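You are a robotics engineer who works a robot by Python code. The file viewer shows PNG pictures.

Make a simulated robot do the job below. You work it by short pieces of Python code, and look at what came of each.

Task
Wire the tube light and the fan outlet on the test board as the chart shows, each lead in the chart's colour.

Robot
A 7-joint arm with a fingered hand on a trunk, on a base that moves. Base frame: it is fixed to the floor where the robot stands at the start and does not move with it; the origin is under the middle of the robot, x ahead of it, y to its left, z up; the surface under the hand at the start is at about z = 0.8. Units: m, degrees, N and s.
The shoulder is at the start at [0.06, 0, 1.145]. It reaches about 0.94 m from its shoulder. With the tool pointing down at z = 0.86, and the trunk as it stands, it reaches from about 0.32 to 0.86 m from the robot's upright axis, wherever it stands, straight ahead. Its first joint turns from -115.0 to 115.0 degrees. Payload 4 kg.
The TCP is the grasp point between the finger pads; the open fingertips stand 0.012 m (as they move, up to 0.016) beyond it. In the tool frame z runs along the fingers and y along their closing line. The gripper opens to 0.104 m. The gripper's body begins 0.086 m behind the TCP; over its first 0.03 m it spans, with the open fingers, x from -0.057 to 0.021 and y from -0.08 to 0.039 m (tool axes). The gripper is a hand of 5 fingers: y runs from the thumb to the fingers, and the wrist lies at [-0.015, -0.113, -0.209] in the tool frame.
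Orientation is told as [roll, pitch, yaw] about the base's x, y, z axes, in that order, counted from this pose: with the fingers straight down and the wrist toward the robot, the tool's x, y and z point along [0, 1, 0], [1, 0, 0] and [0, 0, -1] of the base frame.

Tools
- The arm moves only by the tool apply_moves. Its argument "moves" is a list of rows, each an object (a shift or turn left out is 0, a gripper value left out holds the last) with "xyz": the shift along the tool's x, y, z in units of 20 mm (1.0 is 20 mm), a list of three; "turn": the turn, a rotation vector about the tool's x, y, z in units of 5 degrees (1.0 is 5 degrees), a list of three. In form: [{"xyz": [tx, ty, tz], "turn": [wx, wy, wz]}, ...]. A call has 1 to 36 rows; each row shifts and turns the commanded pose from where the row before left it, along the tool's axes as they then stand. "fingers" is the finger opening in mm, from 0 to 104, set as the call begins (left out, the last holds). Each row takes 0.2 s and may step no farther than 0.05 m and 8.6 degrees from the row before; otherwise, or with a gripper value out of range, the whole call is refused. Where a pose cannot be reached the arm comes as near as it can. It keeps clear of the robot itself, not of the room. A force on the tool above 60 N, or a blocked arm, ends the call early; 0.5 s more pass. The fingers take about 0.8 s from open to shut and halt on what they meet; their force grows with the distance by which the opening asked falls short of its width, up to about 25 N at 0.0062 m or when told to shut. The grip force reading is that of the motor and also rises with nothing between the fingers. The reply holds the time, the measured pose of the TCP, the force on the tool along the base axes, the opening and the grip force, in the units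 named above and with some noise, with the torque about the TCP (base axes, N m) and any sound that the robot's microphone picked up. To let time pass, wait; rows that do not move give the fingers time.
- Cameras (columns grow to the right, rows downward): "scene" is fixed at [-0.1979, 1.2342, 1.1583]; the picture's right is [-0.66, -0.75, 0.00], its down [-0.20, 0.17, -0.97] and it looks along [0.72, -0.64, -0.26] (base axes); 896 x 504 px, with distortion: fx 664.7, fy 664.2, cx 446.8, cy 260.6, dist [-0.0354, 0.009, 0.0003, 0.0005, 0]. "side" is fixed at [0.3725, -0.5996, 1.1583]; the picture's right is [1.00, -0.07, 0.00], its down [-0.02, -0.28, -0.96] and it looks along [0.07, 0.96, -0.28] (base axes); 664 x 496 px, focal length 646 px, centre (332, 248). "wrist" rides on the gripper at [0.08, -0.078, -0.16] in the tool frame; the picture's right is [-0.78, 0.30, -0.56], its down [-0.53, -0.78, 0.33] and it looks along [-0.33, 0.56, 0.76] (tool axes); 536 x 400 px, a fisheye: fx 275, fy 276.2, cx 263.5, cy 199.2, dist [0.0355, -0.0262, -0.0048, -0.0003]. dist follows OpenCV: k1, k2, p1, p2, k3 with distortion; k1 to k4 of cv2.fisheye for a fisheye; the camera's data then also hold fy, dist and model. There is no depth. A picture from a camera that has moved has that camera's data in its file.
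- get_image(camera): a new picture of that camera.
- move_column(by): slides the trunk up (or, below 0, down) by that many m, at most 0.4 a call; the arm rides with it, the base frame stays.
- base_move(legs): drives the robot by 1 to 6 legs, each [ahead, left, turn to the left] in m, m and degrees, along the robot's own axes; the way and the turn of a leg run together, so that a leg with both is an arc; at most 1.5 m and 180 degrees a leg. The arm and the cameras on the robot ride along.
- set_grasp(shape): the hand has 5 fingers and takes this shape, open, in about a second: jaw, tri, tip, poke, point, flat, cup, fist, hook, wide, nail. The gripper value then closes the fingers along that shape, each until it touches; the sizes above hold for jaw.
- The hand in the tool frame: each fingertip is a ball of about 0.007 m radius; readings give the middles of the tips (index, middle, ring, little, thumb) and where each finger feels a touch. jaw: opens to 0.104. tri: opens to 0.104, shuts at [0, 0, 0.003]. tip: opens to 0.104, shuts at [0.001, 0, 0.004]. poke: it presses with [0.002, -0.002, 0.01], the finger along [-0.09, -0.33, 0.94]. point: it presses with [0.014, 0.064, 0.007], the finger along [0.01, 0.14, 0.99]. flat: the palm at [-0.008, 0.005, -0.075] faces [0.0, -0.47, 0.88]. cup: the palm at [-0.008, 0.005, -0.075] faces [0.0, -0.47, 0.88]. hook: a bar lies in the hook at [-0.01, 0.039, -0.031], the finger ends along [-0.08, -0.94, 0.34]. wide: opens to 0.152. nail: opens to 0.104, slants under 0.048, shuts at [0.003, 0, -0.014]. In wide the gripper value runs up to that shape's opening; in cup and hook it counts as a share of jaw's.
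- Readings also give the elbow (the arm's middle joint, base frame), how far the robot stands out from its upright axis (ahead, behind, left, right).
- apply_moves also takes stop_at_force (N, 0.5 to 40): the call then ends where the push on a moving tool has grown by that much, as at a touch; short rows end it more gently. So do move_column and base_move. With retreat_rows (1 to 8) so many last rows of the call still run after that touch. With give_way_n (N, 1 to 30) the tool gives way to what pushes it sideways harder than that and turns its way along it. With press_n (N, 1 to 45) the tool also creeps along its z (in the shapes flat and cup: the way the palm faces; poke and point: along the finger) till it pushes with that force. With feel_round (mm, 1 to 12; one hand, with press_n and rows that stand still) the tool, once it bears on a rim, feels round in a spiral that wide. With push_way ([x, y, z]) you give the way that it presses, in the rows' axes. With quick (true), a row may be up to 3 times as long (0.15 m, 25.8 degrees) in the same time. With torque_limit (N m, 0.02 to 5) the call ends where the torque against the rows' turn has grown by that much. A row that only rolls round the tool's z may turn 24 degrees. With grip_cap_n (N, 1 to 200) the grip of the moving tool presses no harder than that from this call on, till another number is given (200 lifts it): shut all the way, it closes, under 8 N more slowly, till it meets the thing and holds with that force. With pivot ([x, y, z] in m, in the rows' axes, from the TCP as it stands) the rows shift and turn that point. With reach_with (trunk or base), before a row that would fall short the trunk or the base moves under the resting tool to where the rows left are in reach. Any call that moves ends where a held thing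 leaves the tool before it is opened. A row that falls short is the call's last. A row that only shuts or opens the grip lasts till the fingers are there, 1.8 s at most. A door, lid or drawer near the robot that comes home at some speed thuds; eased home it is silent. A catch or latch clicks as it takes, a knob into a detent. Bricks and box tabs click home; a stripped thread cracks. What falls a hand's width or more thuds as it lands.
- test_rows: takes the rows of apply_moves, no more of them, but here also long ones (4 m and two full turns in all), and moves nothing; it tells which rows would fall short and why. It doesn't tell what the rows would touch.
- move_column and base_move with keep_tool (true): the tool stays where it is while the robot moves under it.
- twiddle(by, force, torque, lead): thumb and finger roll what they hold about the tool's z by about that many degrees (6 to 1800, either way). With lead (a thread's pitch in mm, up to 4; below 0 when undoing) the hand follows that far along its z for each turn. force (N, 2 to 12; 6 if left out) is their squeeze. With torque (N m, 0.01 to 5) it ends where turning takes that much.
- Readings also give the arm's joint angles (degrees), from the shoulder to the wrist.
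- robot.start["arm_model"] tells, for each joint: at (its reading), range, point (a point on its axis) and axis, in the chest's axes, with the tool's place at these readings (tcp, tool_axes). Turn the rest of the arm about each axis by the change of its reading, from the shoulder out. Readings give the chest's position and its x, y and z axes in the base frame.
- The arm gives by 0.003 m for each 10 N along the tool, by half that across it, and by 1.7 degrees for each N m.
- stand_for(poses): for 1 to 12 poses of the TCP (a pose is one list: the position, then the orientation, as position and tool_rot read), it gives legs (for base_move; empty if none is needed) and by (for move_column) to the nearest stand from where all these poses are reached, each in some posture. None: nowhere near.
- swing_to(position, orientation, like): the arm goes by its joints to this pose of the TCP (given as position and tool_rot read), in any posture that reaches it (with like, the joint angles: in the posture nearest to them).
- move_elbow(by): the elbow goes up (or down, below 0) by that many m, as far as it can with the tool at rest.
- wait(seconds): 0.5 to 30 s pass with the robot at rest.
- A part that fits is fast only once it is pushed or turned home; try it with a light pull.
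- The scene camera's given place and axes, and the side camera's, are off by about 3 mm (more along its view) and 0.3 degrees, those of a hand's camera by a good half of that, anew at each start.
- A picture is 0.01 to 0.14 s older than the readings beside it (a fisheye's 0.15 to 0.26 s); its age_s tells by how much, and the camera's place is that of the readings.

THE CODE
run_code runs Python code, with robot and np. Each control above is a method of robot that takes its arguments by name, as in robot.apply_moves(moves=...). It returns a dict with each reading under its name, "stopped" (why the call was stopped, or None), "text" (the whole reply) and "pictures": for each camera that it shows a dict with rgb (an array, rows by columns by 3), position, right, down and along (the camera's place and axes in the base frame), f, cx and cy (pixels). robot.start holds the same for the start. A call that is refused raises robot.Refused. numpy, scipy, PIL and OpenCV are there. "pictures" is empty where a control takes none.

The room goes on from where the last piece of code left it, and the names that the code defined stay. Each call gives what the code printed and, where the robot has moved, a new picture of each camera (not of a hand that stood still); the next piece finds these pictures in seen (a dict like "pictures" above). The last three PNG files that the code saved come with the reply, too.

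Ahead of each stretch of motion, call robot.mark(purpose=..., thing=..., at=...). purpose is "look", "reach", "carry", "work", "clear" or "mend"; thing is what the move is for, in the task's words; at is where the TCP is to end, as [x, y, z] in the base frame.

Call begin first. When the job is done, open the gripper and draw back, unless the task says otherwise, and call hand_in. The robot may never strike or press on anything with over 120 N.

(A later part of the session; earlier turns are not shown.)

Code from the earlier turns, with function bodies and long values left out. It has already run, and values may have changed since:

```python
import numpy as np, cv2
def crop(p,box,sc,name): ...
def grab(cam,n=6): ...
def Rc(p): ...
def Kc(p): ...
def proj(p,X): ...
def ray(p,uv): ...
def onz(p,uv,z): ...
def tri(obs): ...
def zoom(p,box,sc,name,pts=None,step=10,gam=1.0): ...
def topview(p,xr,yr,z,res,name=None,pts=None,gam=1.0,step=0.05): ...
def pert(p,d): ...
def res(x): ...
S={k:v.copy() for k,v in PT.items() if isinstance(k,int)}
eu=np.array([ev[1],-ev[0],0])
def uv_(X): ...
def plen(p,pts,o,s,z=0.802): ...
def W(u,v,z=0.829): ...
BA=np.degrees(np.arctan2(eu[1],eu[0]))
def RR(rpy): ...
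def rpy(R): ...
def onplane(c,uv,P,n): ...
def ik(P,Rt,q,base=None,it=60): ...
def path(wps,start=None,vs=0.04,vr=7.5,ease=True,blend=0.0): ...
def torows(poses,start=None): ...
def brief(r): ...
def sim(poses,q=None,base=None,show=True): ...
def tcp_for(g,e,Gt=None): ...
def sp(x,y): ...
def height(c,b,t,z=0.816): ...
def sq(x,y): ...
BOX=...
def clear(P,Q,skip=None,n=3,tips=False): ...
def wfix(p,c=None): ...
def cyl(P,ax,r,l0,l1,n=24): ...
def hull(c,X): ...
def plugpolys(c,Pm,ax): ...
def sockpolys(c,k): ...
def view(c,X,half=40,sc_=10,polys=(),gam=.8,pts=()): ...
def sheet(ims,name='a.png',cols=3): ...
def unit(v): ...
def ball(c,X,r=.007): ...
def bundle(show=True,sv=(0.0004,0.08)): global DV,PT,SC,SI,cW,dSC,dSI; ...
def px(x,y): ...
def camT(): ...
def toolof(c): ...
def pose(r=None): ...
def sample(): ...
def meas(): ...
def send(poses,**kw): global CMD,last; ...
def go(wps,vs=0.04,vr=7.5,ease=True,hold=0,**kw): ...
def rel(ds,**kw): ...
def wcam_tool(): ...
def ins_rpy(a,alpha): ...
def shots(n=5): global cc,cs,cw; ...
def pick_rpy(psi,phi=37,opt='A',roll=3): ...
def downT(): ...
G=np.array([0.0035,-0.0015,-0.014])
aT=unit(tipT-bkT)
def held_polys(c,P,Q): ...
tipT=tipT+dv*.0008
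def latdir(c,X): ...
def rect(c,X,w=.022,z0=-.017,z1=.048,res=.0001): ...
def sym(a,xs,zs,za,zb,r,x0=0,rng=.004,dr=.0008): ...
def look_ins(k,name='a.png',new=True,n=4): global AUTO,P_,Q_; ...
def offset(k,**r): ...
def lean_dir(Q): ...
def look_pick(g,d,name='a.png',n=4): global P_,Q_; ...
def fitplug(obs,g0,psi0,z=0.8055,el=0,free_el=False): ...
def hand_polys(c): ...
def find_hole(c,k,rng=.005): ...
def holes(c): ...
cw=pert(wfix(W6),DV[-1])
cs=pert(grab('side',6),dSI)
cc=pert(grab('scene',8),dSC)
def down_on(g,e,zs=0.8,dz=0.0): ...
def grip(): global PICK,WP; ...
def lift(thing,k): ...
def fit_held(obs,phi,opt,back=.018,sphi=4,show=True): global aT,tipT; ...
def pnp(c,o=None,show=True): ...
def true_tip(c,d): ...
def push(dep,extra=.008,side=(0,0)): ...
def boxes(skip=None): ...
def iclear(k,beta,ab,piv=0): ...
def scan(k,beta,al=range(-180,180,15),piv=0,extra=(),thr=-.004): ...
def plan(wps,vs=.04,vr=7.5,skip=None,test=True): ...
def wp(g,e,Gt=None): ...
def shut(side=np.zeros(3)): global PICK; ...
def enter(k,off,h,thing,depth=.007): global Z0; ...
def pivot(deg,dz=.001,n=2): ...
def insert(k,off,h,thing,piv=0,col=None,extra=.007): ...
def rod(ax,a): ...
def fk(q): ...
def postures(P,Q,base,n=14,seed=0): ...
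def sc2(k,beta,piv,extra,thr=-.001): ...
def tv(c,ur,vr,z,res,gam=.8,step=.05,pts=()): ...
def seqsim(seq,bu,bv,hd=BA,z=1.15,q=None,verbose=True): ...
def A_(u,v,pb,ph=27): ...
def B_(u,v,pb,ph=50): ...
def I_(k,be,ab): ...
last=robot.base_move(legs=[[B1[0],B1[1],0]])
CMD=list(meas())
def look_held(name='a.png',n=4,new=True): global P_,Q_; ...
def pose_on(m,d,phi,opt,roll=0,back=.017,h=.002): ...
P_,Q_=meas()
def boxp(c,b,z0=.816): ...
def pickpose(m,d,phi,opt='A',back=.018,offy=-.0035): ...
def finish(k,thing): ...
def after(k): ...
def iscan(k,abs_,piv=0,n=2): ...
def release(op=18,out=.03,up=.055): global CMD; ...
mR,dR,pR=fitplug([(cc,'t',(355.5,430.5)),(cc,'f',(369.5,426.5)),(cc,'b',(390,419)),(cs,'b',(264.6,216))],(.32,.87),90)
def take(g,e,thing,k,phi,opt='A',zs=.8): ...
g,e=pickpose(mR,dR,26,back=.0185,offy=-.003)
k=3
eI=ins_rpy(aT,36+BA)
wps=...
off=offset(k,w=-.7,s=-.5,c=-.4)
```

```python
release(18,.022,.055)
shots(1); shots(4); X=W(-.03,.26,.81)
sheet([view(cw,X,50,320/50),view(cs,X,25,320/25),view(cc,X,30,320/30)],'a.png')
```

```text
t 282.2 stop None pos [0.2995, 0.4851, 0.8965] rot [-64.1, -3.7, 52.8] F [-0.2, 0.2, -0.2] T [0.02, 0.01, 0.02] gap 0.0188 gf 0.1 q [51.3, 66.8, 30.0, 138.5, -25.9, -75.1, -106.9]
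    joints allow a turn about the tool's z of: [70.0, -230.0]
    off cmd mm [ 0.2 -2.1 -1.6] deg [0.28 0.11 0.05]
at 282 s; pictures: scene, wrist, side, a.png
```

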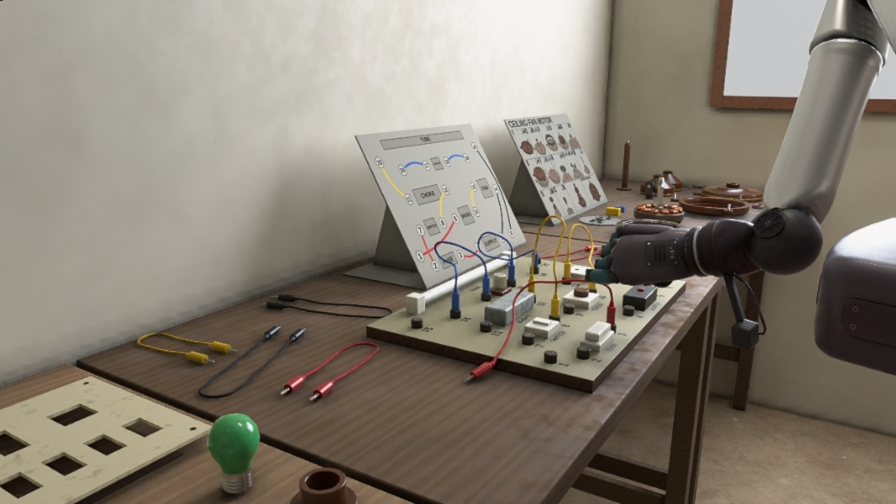

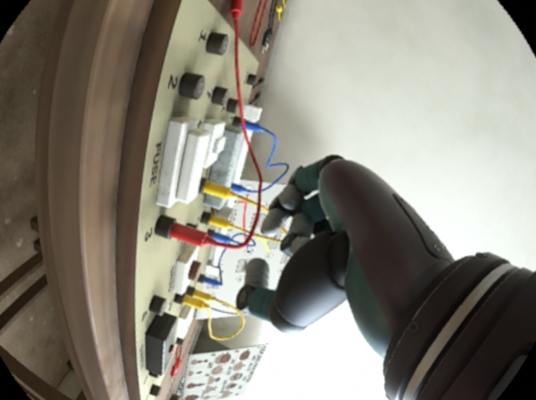

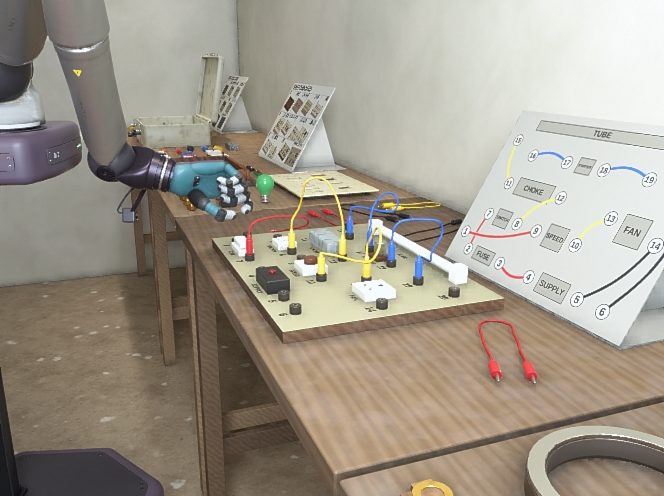

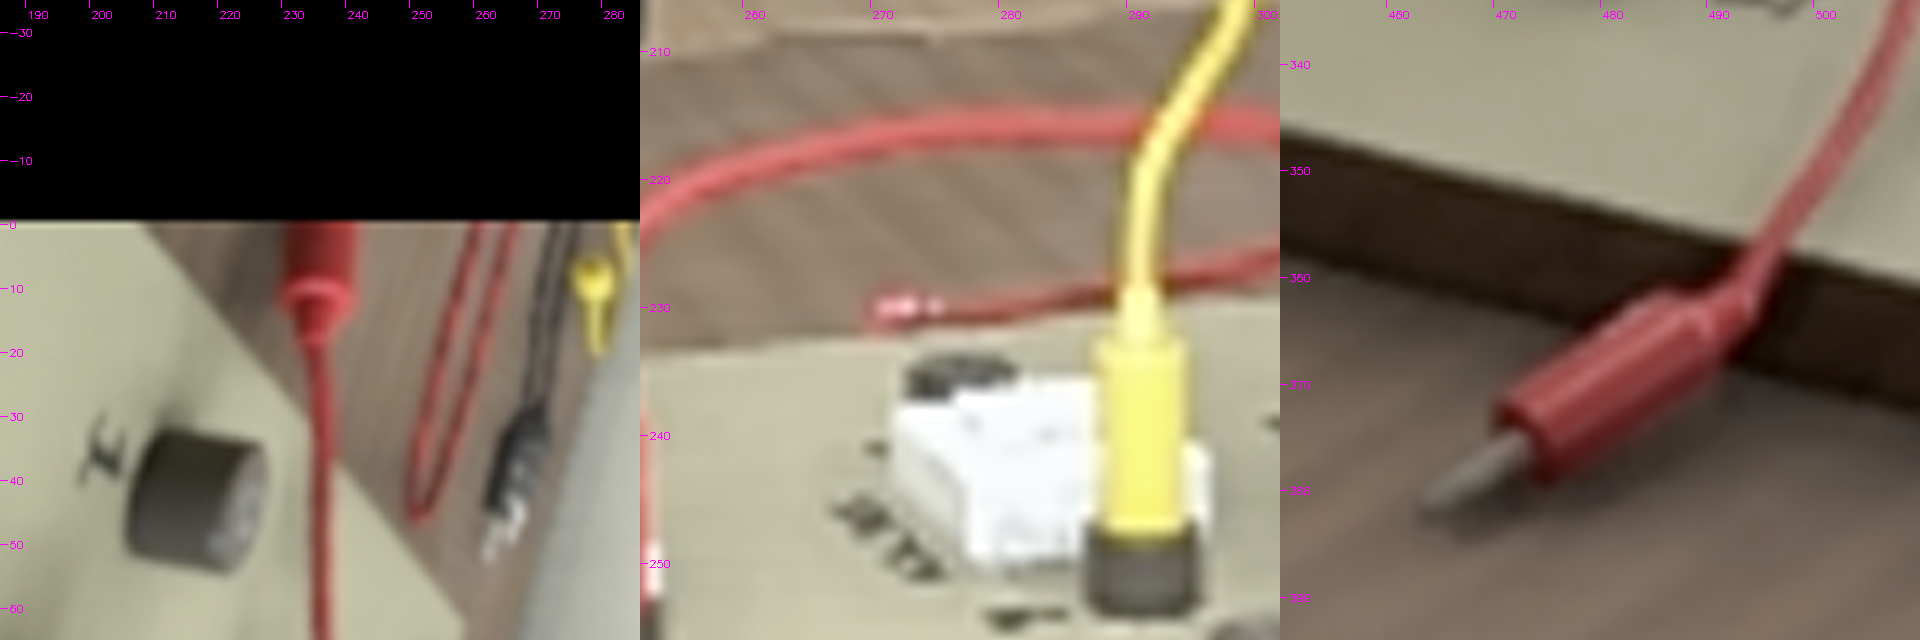

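```python
OB=[(cc,'t',(463.3,381.8)),(cc,'f',(473.5,375.3)),(cc,'b',(488.8,365)),(cc,'e',(493.8,362)),(cs,'b',(272.3,230.3)),(cw,'e',(235,19)),(cw,'b',(235.6,11.5))]
mb,db,pb=fitplug(OB,W(-.03,.28,0),90,z=.81,el=12,free_el=True); print('tip',mb+db*.0285)
for roll in (-12,-6,0):
    s=''
    for phi in (16,20,24,28,32):
        g,e=pose_on(mb,db,phi,'A',roll,back=.017); c_=clear(tcp_for(g,e),RR(e),None,1)[0]; s+=' %d:%.1f(%s/%s)'%(phi,c_[0]*1000,c_[1],c_[2])
    print(roll,s)
for be in (-62,-68,-74):
    print(be,[(ab,)+iclear(4,be,ab) for ab in (-10,0,10,20,30,40,50,60,130,150,170,180)])
```

```text
mid [0.3448 0.6979 0.8085] [-0.0367  0.2714] psi 85.8 el 15.7 res [ 0.7 -0.4 -0.8  0.1 -0.3  0.2  0.2 -0.8 -0.4  2.4  0.5 -0.6  0.4 -0.  -0.1  0.1]
tip [0.3468 0.7252 0.8008]
-12  16:0.1(thIP/table) 20:0.0(thIP/table) 24:-0.0(thIP/table) 28:-0.1(thIP/table) 32:-0.2(thIP/table)
-6  16:3.0(ttip/table) 20:3.0(ttip/table) 24:1.9(midPIP/board) 28:0.6(midPIP/board) 32:-0.7(midPIP/board)
0  16:0.9(midPIP/board) 20:-0.4(midPIP/board) 24:-1.6(midPIP/board) 28:-2.9(midPIP/board) 32:-4.1(midPIP/board)
-62 [(-10, 0.0042, 'thCMC', 'p3'), (0, 0.0048, 'palmX', 'p3'), (10, 0.0016, 'idxMCP-palmX0', 'p3'), (20, 0.0029, 'idxMCP-palmX0', 'p3'), (30, 0.0031, 'idxMCP', 'p3'), (40, 0.0005, 'ttip-thIP0', 'supply'), (50, -0.0022, 'ttip-thIP0', 'supply'), (60, -0.0026, 'ttip-thIP0', 'supply'), (130, -0.0026, 'ttip-thIP0', 'supply'), (150, -0.0001, 'ttip-thIP0', 'supply'), (170, 0.0076, 'ttip-thIP0', 'supply'), (180, 0.0082, 'cam', 'fan')]
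-68 [(-10, -0.0018, 'palmX', 'p3'), (0, -0.0038, 'palmX', 'p3'), (10, -0.0043, 'idxMCP-palmX0', 'p3'), (20, -0.0018, 'idxMCP-palmX0', 'p3'), (30, 0.0014, 'idxMCP', 'p3'), (40, 0.0004, 'ttip-thIP0', 'supply'), (50, -0.0024, 'ttip-thIP0', 'supply'), (60, -0.0029, 'ttip-thIP0', 'supply'), (130, -0.0029, 'ttip-thIP0', 'supply'), (150, -0.0081, 'cam', 'board'), (170, -0.0081, 'cam', 'board'), (180, -0.0081, 'cam', 'board')]
-74 [(-10, -0.01, 'cam', 'table'), (0, -0.0127, 'palmX', 'p3'), (10, -0.0066, 'idxMCP-palmX0', 'p3'), (20, -0.0031, 'idxMCP-palmX0', 'p3'), (30, 0.0003, 'idxMCP', 'p3'), (40, 0.0004, 'ttip-thIP0', 'supply'), (50, -0.0026, 'ttip-thIP0', 'supply'), (60, -0.0032, 'ttip-thIP0', 'supply'), (130, -0.0041, 'cam', 'table'), (150, -0.018, 'cam', 'board'), (170, -0.018, 'cam', 'board'), (180, -0.018, 'cam', 'board')]
at 282 s; pictures: none, as the robot has not moved
```

```python
mb,db,pb=fitplug(OB,W(-.03,.28,0),90,z=.8097,el=15.5)
g,e=pose_on(mb,db,28,'A',-7,back=.019); print(g,e,clear(tcp_for(g,e),RR(e),None,2))
wps=[wp(W(-.12,.19,.92),[-38,-4,32]),wp(W(-.06,.285,.885),[0,e[1],e[2]+8]),wp(g+[0,0,.045]+db*.006,[e[0]-3,e[1],e[2]]),wp(g+[0,0,.02]+db*.003,e)]
if plan(wps,vs=.03):
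    robot.mark(purpose='reach',thing='second red plug',at=list(tcp_for(g,e)))
    go(wps,vs=.03,fingers=22)
    shots(2); look_pick(mb,db)
```

```text
mid [0.3443 0.6983 0.8091] [-0.037  0.272] psi 86.4 el 15.4 res [ 0.9 -0.8 -0.6 -0.4 -0.4 -0.2  0.1 -1.2 -0.7  1.8  1.  -0.9  1.  -0.4 -1.6 -0.2]
[0.3437 0.693  0.8126] [12.5153 -6.7483 -1.7295] [(0.002, 'midPIP', 'board'), (0.0037, 'ttip', 'table')]
sim q [  40.   64.   59.  137.   29.  -72. -103.] err 0.0001 margin 11 elbow [0.13 0.35 1.3 ] wrist [0.13 0.62 1.08]
sim q [ 35.  77.  69. 126.  41. -71. -87.] err 0.0000 margin 17 elbow [0.17 0.36 1.22] wrist [0.18 0.68 1.08]
sim q [ 42.  93.  65. 118.  25. -60. -72.] err 0.0000 margin 28 elbow [0.15 0.32 1.13] wrist [0.21 0.64 1.  ]
15 rows; clearance (0.0214, 'midPIP', 'board')
every row is in reach
t 285.7 stop None pos [0.3458, 0.6969, 0.8198] rot [12.4, -6.8, -1.8] F [0.7, 0.4, 0.1] T [-0.01, 0.03, -0.01] gap 0.0222 gf 0.0 q [42.0, 91.5, 65.2, 119.1, 26.6, -60.3, -72.1]
    joints allow a turn about the tool's z of: [160.0, -230.0]
    off cmd mm [-0.5  1.9  1.6] deg [-0.12 -0.   -0.08]
at 286 s; pictures: scene, wrist, side, a.png
```

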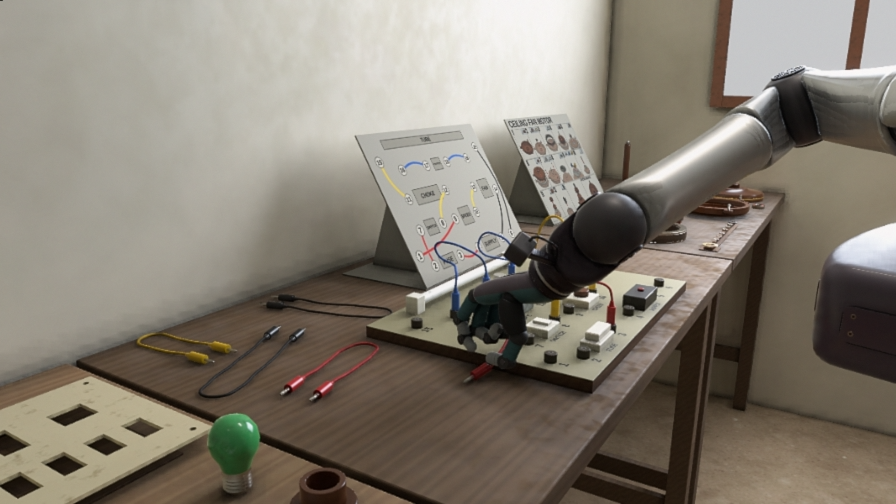

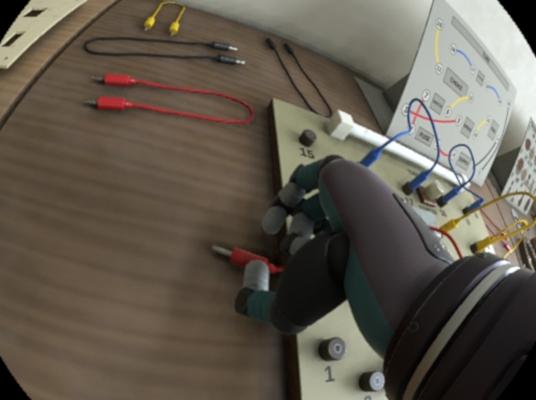

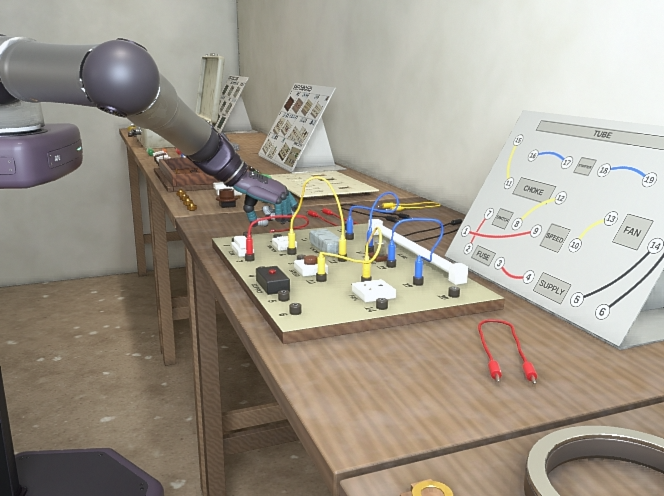

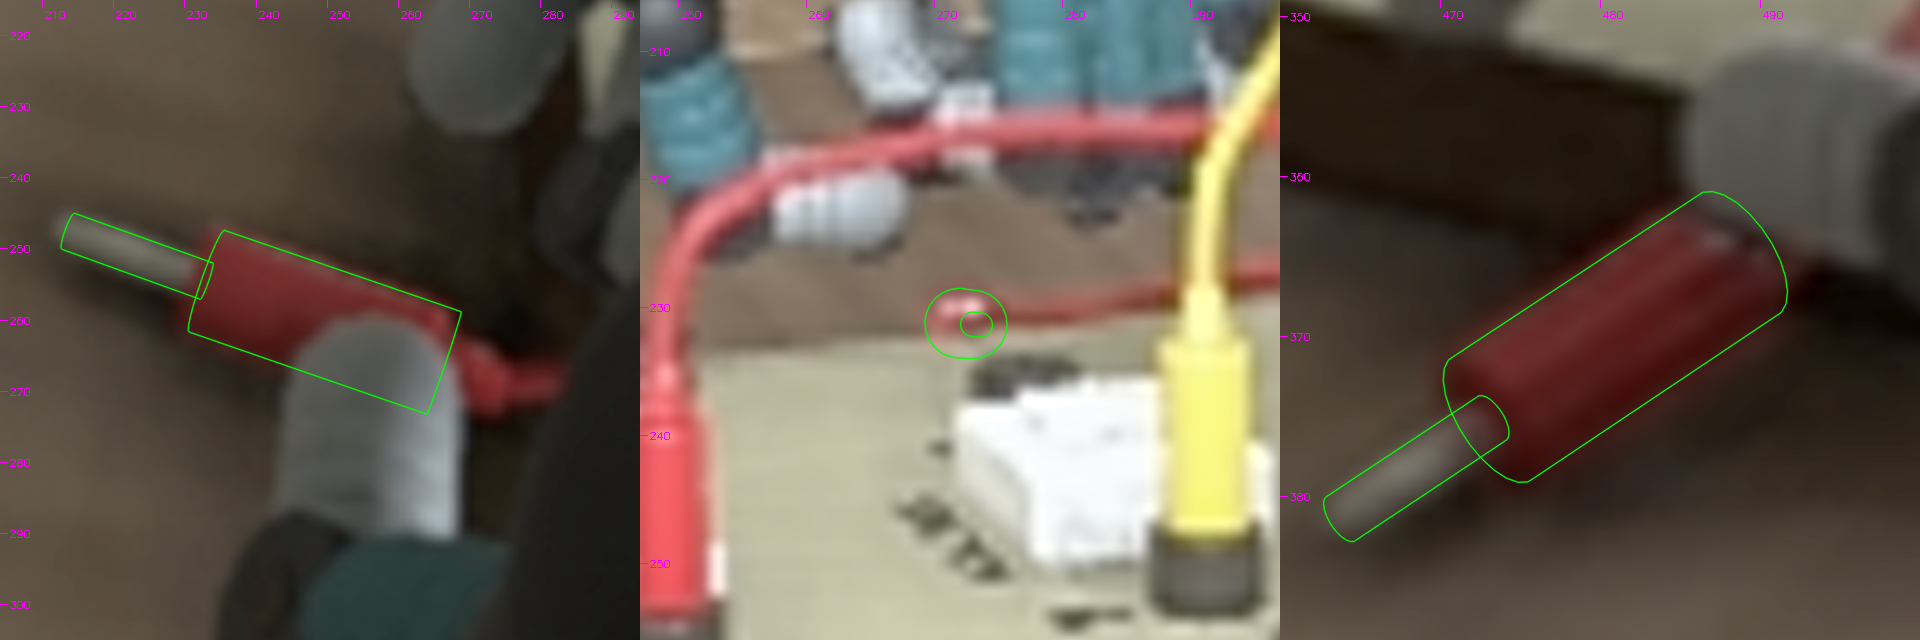

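```python
g,e=pose_on(mb,db,28,'A',-7,back=.018,h=.0015); g=g-RR(e)[:,1]*.0003; print(g,e,clear(tcp_for(g,e),RR(e),None,2))
go([wp(g+[0,0,.009]+db*.001,e),wp(g,e)],vs=.006,vr=5,stop_at_force=3.5,hold=1)
shots(3); look_pick(mb,db); print(P_+Q_@G-g, last['text'].split('\njoint angles')[0].split('shape')[1])
```

```text
[0.3436 0.6939 0.8118] [12.5153 -6.7483 -1.7295] [(0.0013, 'midPIP', 'board'), (0.003, 'ttip', 'table')]
t 287.4 stop None pos [0.3474, 0.6933, 0.7976] rot [12.4, -6.8, -1.8] F [0.2, 0.6, 0.6] T [-0.01, -0.04, -0.01] gap 0.0222 gf 0.1 q [42.0, 93.5, 62.6, 117.5, 23.1, -59.0, -71.0]
    joints allow a turn about the tool's z of: [150.0, -230.0]
    off cmd mm [ 0.9 -0.3 -0.4] deg [-0.14  0.03 -0.06]
[ 0.0009 -0.0002 -0.0004] : nail
fingertips: [[0.0026, 0.0186, -0.0135], [-0.0081, -0.0039, -0.048], [-0.0256, -0.0072, -0.0565], [-0.0372, -0.0088, -0.062], [0.0023, -0.0193, -0.014]]
at 287 s; pictures: scene, wrist, side, a.png
```

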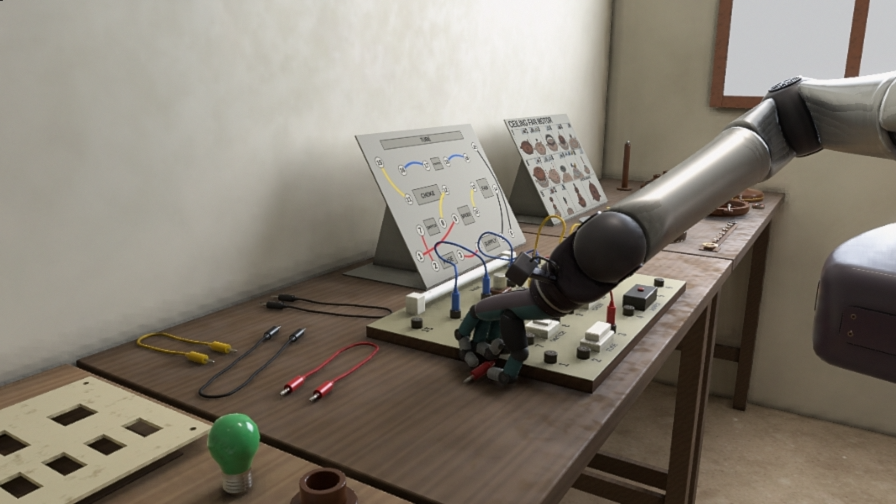

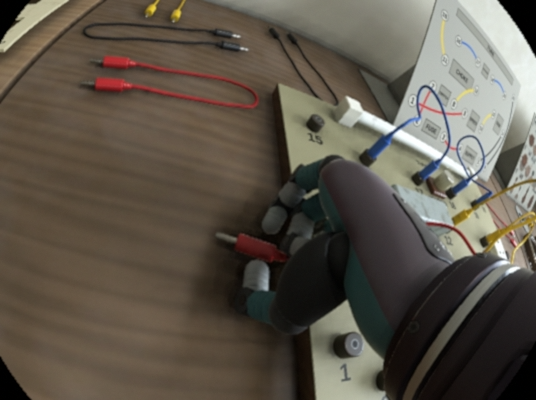

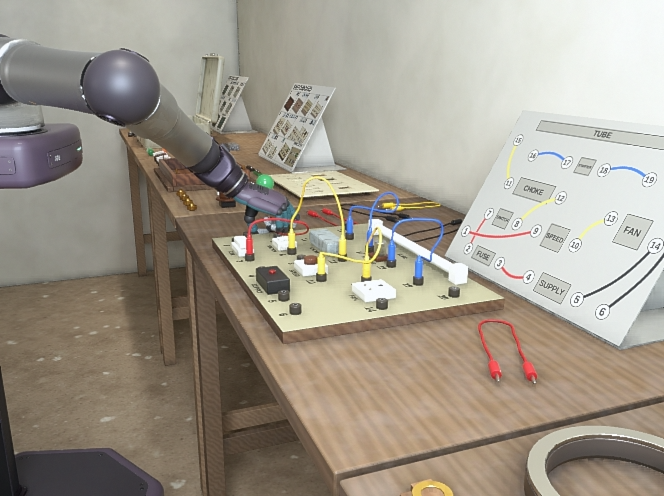

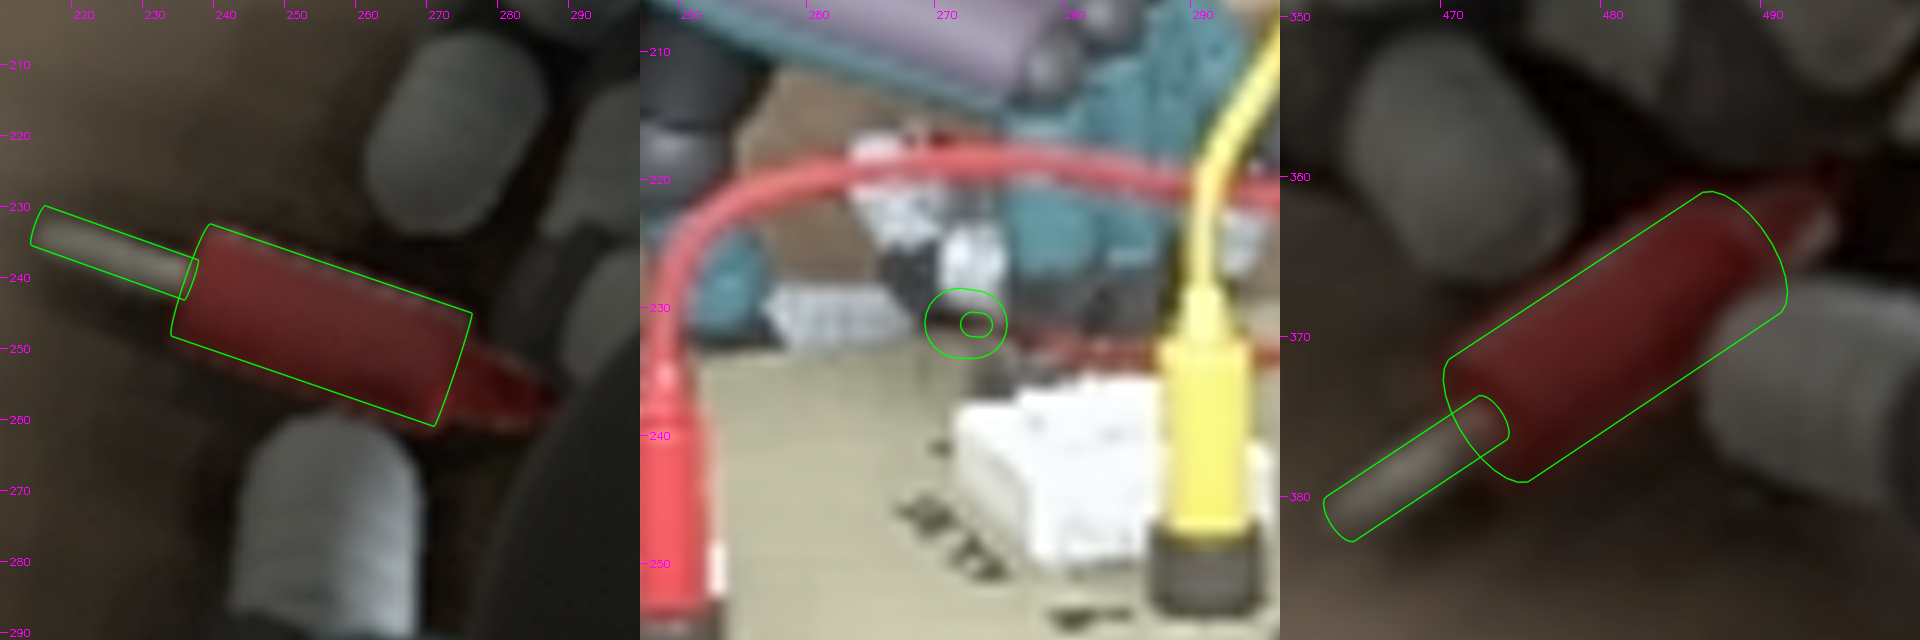

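```python
rel([[-.0008,0,0]]+[[0,0,0]]*4,fingers=0,grip_cap_n=5)
if last['finger_gap']>.004:
    lift('second red plug to socket 4',4)
    fit_held([('w','f',(237.5,241.8)),('w','b',(273,252.5))],27,'A',back=.018,sphi=1,show=False)
    shots(1); look_held()
```

```text
t 289.2 stop None pos [0.3462, 0.6938, 0.7963] rot [12.4, -6.8, -1.8] F [0.3, 0.2, -0.1] T [0.02, -0.01, -0.03] gap 0.0072 gf 4.7 q [42.0, 93.6, 62.5, 117.6, 23.0, -59.1, -70.9]
    mean force: [-0.19, -0.01, 0.19]
    touch: [[0.0032, 0.0043, -0.0142], -, -, -, [0.0018, -0.006, -0.0149]]
    joints allow a turn about the tool's z of: [150.0, -230.0]
    off cmd mm [ 0.   0.4 -0.9] deg [-0.12 -0.01 -0.07]
t 290.6 stop None pos [0.3462, 0.6929, 0.8162] rot [12.4, -6.8, -1.8] F [-0.2, 0.2, -0.1] T [0.01, -0.01, 0.01] gap 0.0072 gf 4.7 q [42.6, 92.9, 64.1, 118.5, 24.7, -59.7, -72.2]
    touch: [[0.0044, 0.0044, -0.014], -, -, -, [0.0019, -0.0076, -0.0152]]
    joints allow a turn about the tool's z of: [160.0, -230.0]
    off cmd mm [ 0.2 -0.2 -0. ] deg [-0.07 -0.01 -0.03]
t 291.6 stop None pos [0.3465, 0.6936, 0.8323] rot [12.4, -6.8, -1.8] F [0.3, 0.4, 0.3] T [0.0, -0.01, -0.02] gap 0.005 gf 17.7 q [42.7, 90.6, 65.6, 119.8, 27.4, -60.0, -72.5]
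    touch: [[0.0044, 0.0029, -0.0147], -, -, -, [0.002, -0.0072, -0.0152]]
    joints allow a turn about the tool's z of: [170.0, -230.0]
    off cmd mm [-0.3  0.4 -0.1] deg [ 0.    0.04 -0.03]
at 292 s; pictures: scene, wrist, side, a.png
```

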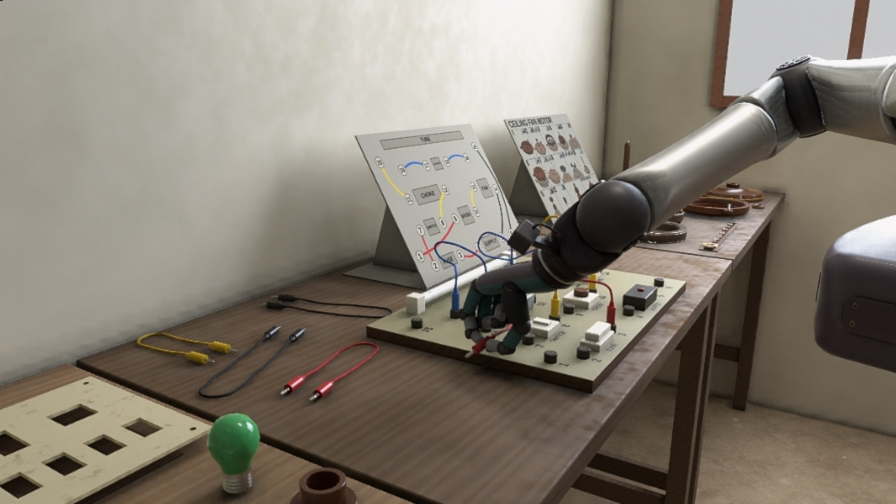

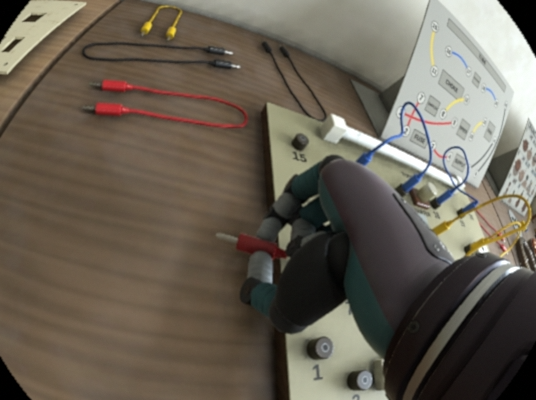

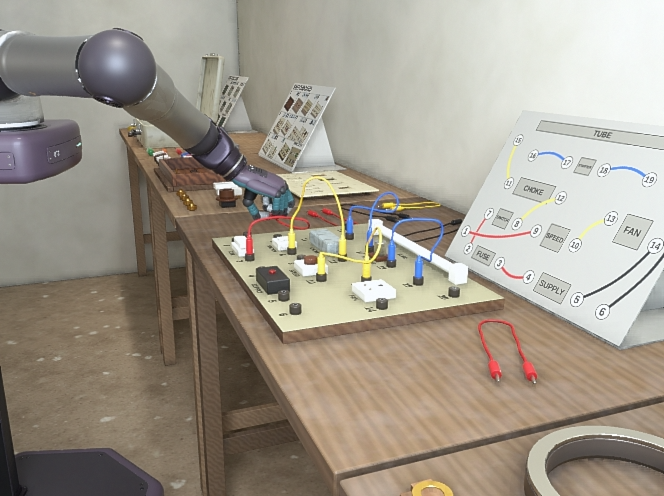

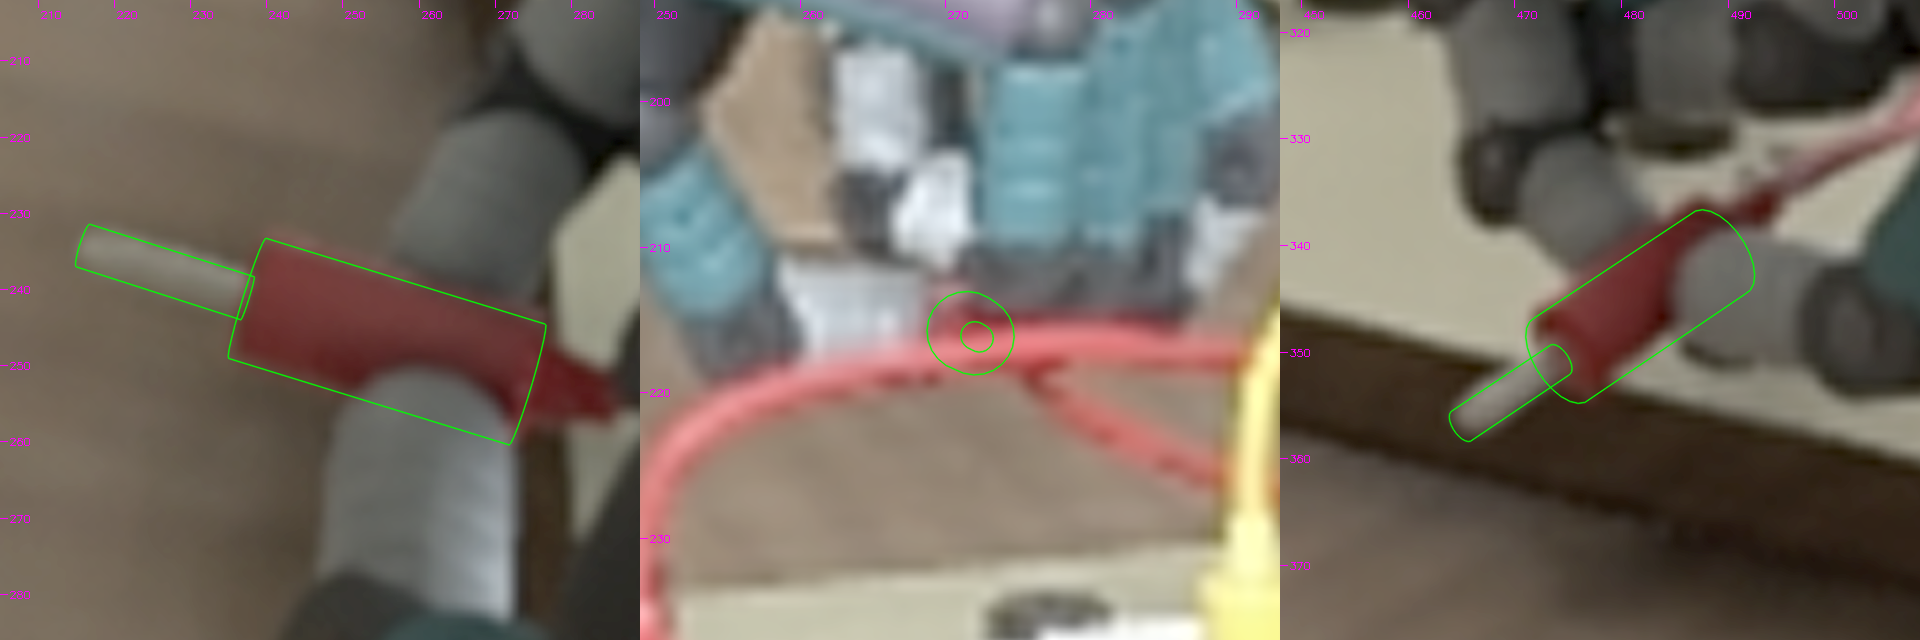

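```python
fit_held([('w','t',(215.8,234.2)),('w','f',(238,241)),('w','b',(273.5,252)),(cc,'t',(464.5,357)),(cc,'f',(474.5,350.5))],27,'A',back=.018)
k=4; iscan(k,(-10,0,20,25,30,35,40,45)); print(); iscan(k,(0,20,25,30,35),piv=6)
X=W(-.135,-.05,.83)
sheet([view(c,X,h,450/h,boxp(c,BOX['supply'])+boxp(c,BOX['supply'][:4]+(.816,))) for c,h in ((cs,30),(cc,30))],'a.png')
```

```text
phi 29.0 yaw -1.3 h,y,back,kin mm [ 2.9  0.5 18.  -0.2 -0.2  0.1] res [ 0.3 -0.2 -1.1 -0.1  0.7  0.6  0.8 -0.1 -0.9  0.1]
-10 [-61.   -1.3   6.8] [(0.0032, 'thCMC', 'p3'), (0.0139, 'itip', 'supply')] early [(0.0112, 'thCMC', 'p3')]
0 [-61.   -1.3  16.8] [(0.0046, 'idxMCP-palmX0', 'p3'), (0.0166, 'ttip', 'supply')] early [(0.0139, 'idxMCP-palmX0', 'p3')]
20 [-61.   -1.3  36.8] [(0.0022, 'idxMCP', 'p3'), (0.011, 'ttip', 'supply')] early [(0.0078, 'idxMCP', 'p3')]
25 [-61.   -1.3  41.8] [(0.0014, 'idxMCP', 'p3'), (0.009, 'ttip-thIP0', 'supply')] early [(0.0072, 'idxMCP', 'p3')]
30 [-61.   -1.3  46.8] [(0.0015, 'idxMCP', 'p3'), (0.0069, 'ttip-thIP0', 'supply')] early [(0.0073, 'idxMCP', 'p3')]
35 [-61.   -1.3  51.8] [(0.003, 'idxMCP', 'p3'), (0.0048, 'ttip-thIP0', 'supply')] early [(0.0084, 'idxMCP', 'p3')]
40 [-61.   -1.3  56.8] [(0.0027, 'ttip-thIP0', 'supply'), (0.0069, 'idxMCP', 'p3')] early [(0.0114, 'idxMCP', 'p3')]
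45 [-61.   -1.3  61.8] [(0.0008, 'ttip-thIP0', 'supply'), (0.0111, 'idxPIP-idxMCP1', 'p3')] early [(0.0107, 'ttip-thIP0', 'supply')]

0 [-61.   -1.3  16.8] [(0.0116, 'idxMCP-palmX0', 'p3'), (0.0166, 'ttip', 'supply')] early [(0.0139, 'idxMCP-palmX0', 'p3')]
20 [-61.   -1.3  36.8] [(0.0065, 'idxMCP', 'p3'), (0.011, 'ttip-thIP0', 'supply')] early [(0.0078, 'idxMCP', 'p3')]
25 [-61.   -1.3  41.8] [(0.0056, 'idxMCP', 'p3'), (0.0089, 'ttip-thIP0', 'supply')] early [(0.0072, 'idxMCP', 'p3')]
30 [-61.   -1.3  46.8] [(0.0057, 'idxMCP', 'p3'), (0.0068, 'ttip-thIP0', 'supply')] early [(0.0073, 'idxMCP', 'p3')]
35 [-61.   -1.3  51.8] [(0.0047, 'ttip-thIP0', 'supply'), (0.0065, 'idxMCP', 'p3')] early [(0.0084, 'idxMCP', 'p3')]
at 292 s; pictures: a.png
```

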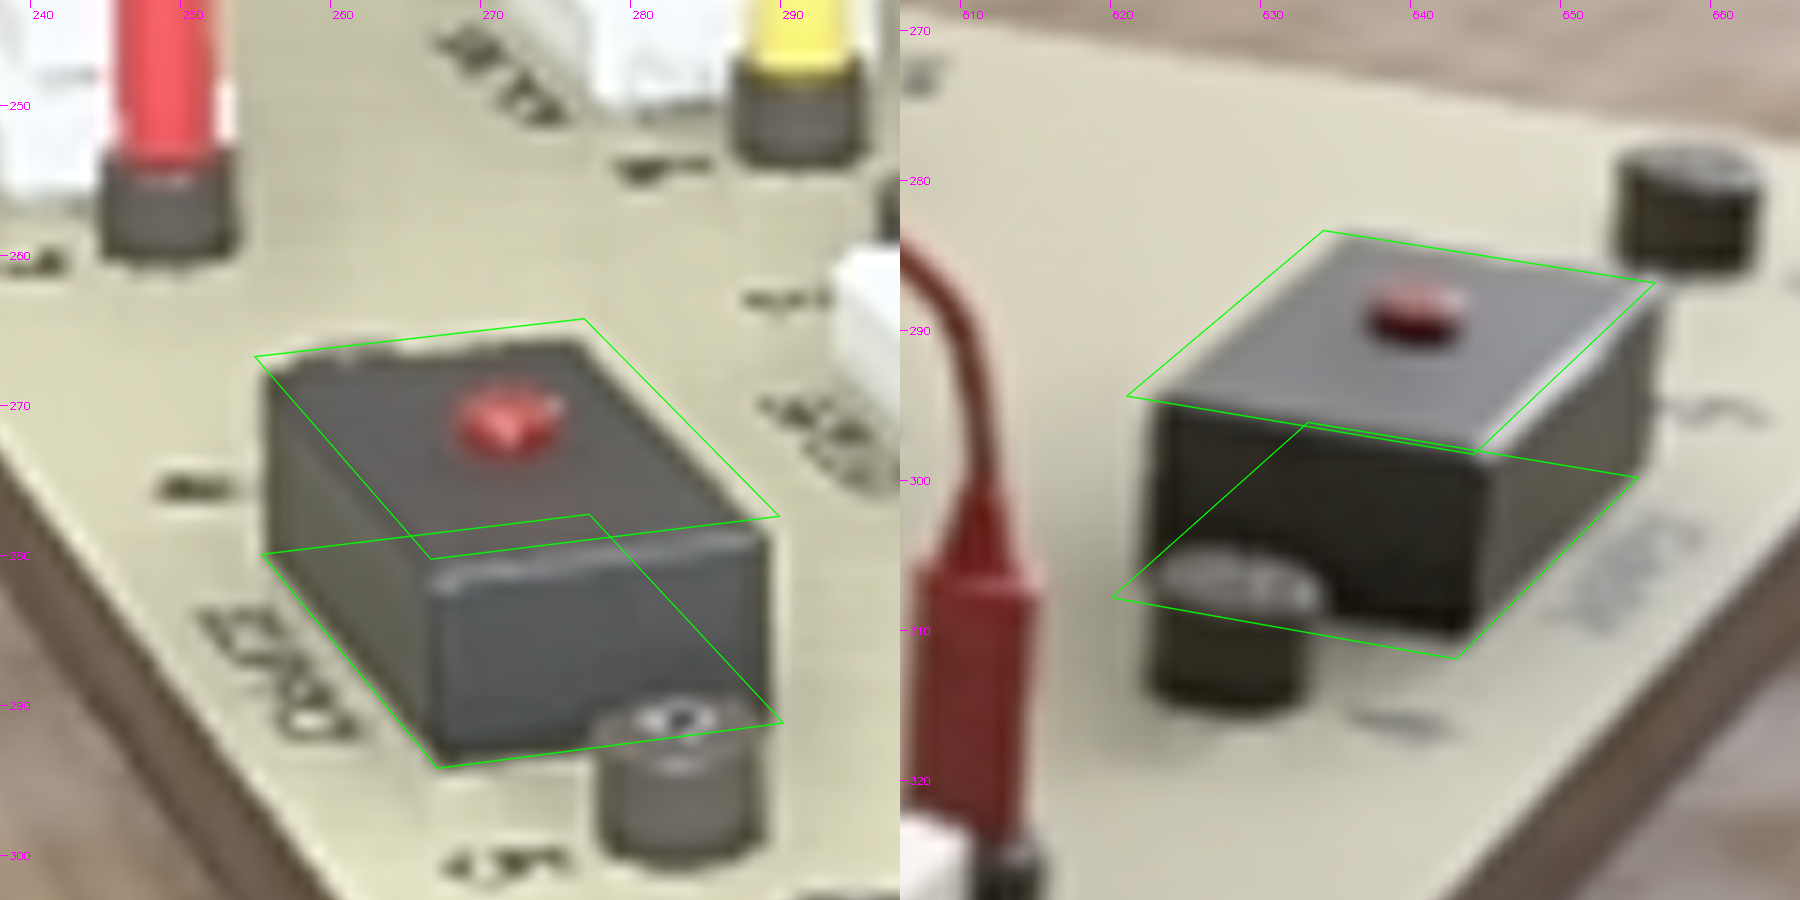

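```python
BOX['supply']=(-.153,-.117,-.104,-.0355,.8367); iscan(k,(42,46,50))
eI=ins_rpy(aT,45+BA)
wps=[wp(W(-.06,.25,.905),[3,-5,6]),wp(W(-.135,.15,.96),[-22,-3,28]),wp(W(-.155,.04,.955),[-46,-2,50]),wp(S[k]+[0,0,.045]-eu*.005,eI,tipT),wp(S[k]+[0,0,.01],eI,tipT)]
if plan(wps,vs=.028,skip=k):
    go(wps,vs=.028,hold=1)
    shots(1); look_ins(k)
```

```text
42 [-61.   -1.3  58.8] [(0.0047, 'ttip-thIP0', 'supply'), (0.0089, 'idxMCP', 'p3')] early [(0.0122, 'idxPIP-idxMCP1', 'p3')]
46 [-61.   -1.3  62.8] [(0.0032, 'ttip-thIP0', 'supply'), (0.0115, 'idxPIP-idxMCP1', 'p3')] early [(0.0127, 'ttip-thIP0', 'supply')]
50 [-61.   -1.3  66.8] [(0.0018, 'ttip-thIP0', 'supply'), (0.0137, 'idxPIP-idxMCP1', 'p3')] early [(0.012, 'ttip-thIP0', 'supply')]
sim q [  54.   62.   73.  132.   52.  -53. -102.] err 0.0000 margin 20 elbow [0.08 0.3  1.31] wrist [0.18 0.59 1.14]
sim q [  82.   60.   66.  136.   14.  -32. -129.] err 0.0000 margin 15 elbow [-0.06  0.25  1.32] wrist [0.13 0.45 1.11]
sim q [  94.   92.   58.  121.  -28.  -19. -144.] err 0.0001 margin 17 elbow [-0.13  0.2   1.13] wrist [0.13 0.38 0.98]
18 rows; clearance (0.0231, 'idxPIP-idxMCP1', 'p3')
every row is in reach
t 295.7 stop None pos [0.3435, 0.392, 0.8668] rot [-61.1, -1.7, 61.9] F [-0.4, 0.3, -0.1] T [-0.03, 0.01, 0.0] gap 0.0048 gf 17.8 q [94.4, 93.3, 57.9, 120.7, -28.7, -18.0, -144.7]
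    touch: [[0.0037, 0.0036, -0.0142], -, -, -, [0.002, -0.0068, -0.0151]]
    joints allow a turn about the tool's z of: [20.0, -190.0]
    off cmd mm [ 0.2 -2.6 -1.9] deg [ 0.36 -0.24  0.09]
w socket -1.5  body 2.7 (pred 2.5)  pin 3.0 (pred 2.4) l [-0.06 -1.  ]
s socket -2.6  body -1.0 (pred 0.2)  pin -0.5 (pred 0.2) l [1.   0.04]
c socket -0.0  body 1.6 (pred 1.1)  pin 1.6 (pred 1.0) l [-0.84 -0.54]
pred tip-socket mm [ 0.4 -2.4  8.1] axis [ 0.004  0.006 -1.   ]
at 296 s; pictures: scene, wrist, side, a.png
```

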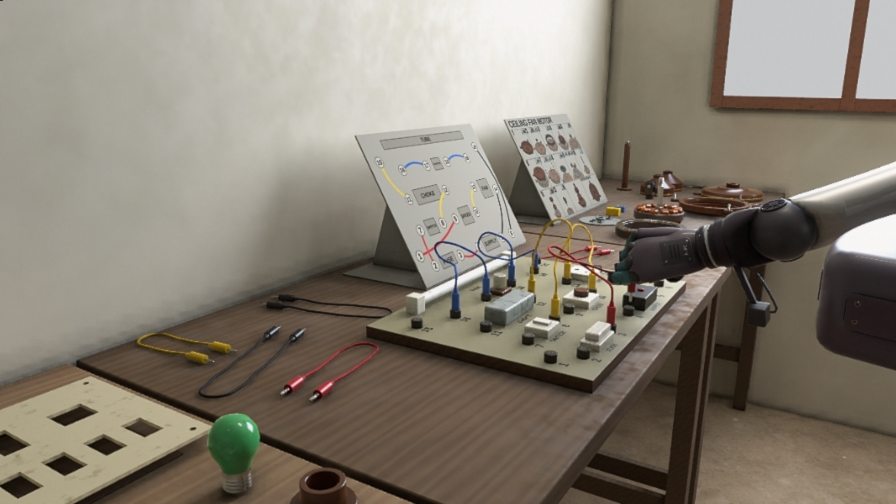

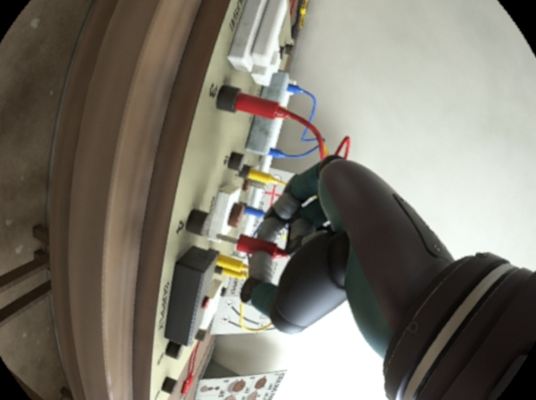

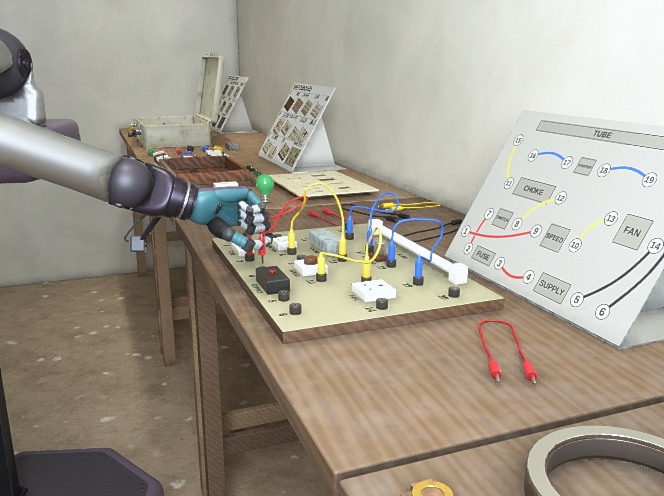

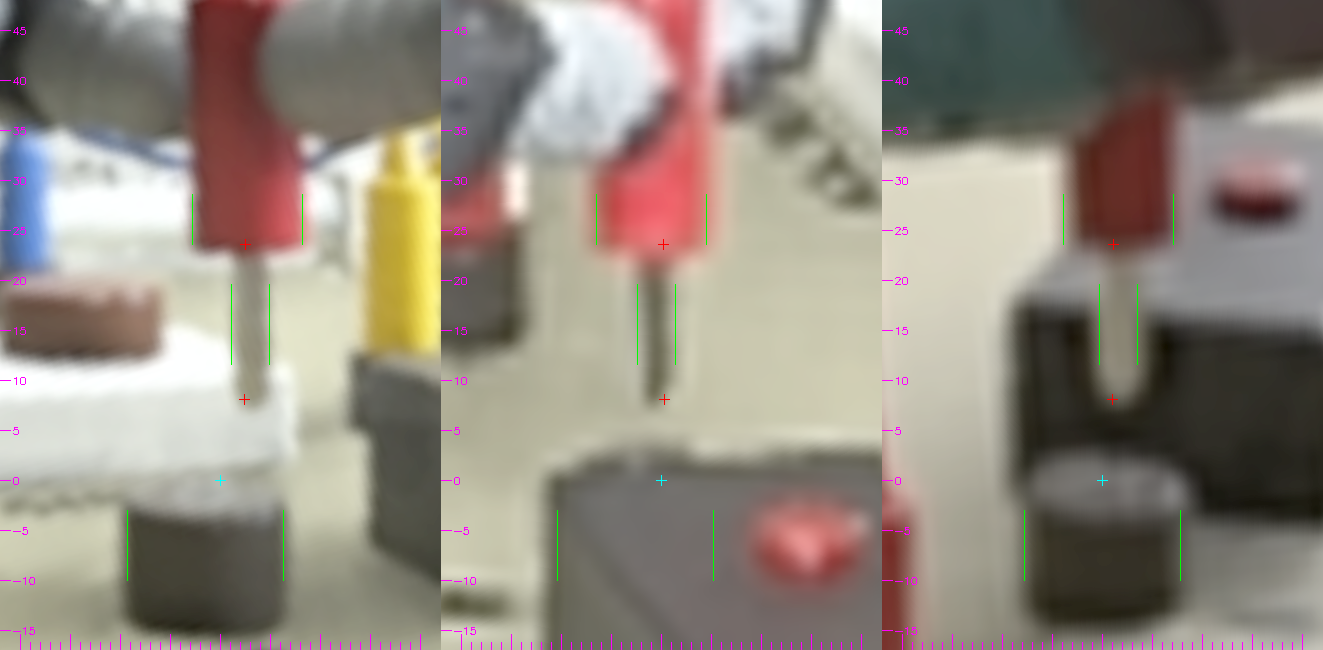

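```python
off=np.array([.0013,-.0046,0]); print(CMD[0]-meas()[0])
CMD[0]=CMD[0]  # half of the last lag is already in the command
ok=insert(k,off,.0075,'red plug into socket 4',extra=.008)
after(k)
```

```text
[-0.0001  0.0013  0.0009]
t 297.3 stop None pos [0.3424, 0.3972, 0.8536] rot [-61.1, -1.7, 61.9] F [1.2, 1.0, 2.4] T [0.01, 0.02, -0.03] gap 0.0048 gf 17.9 q [93.7, 95.1, 55.7, 120.0, -33.0, -19.4, -142.3]
    touch: [[0.0034, 0.0039, -0.0141], -, -, -, [0.0018, -0.0075, -0.0163]]
    joints allow a turn about the tool's z of: [20.0, -190.0]
    off cmd mm [-0.2 -0.6  1.5] deg [ 0.21 -0.18  0.  ]
depth mm 4.6
t 299.8 stop stopped in row 10: the force on the tool changed by as much as was asked; the commanded pose now lies on the row's line, as far along as the tool got pos [0.3442, 0.3972, 0.8459] rot [-60.9, -1.7, 61.9] F [0.0, 0.4, 4.7] T [0.07, 0.06, 0.03] gap 0.0047 gf 24.8 q [93.4, 96.1, 55.3, 119.0, -34.3, -19.1, -141.7]
    touch: [[0.0037, 0.005, -0.0135], -, -, -, [-0.0002, -0.0065, -0.0158]]
    joints allow a turn about the tool's z of: [10.0, -180.0]
    stopped in row 10: the force on the tool changed by as much as was asked; the commanded pose now lies on the row's line, as far along as the tool got
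depth mm 12.4
NOT home
: 0.0047
grasp_force: 24.8
shape: nail
fingertips: [[0.0036, 0.0077, -0.014], [-0.0083, -0.0021, -0.0594], [-0.0243, -0.0039, -0.0655], [-0.0379, -0.005, -0.0696], [-0.0006, -0.0113, -0.016]]
touch: [[0.0037, 0.005, -0.0135], -, -, -, [-0.0002, -0.0065, -0.0158]]
at 300 s; pictures: scene, wrist, side, a.png
```

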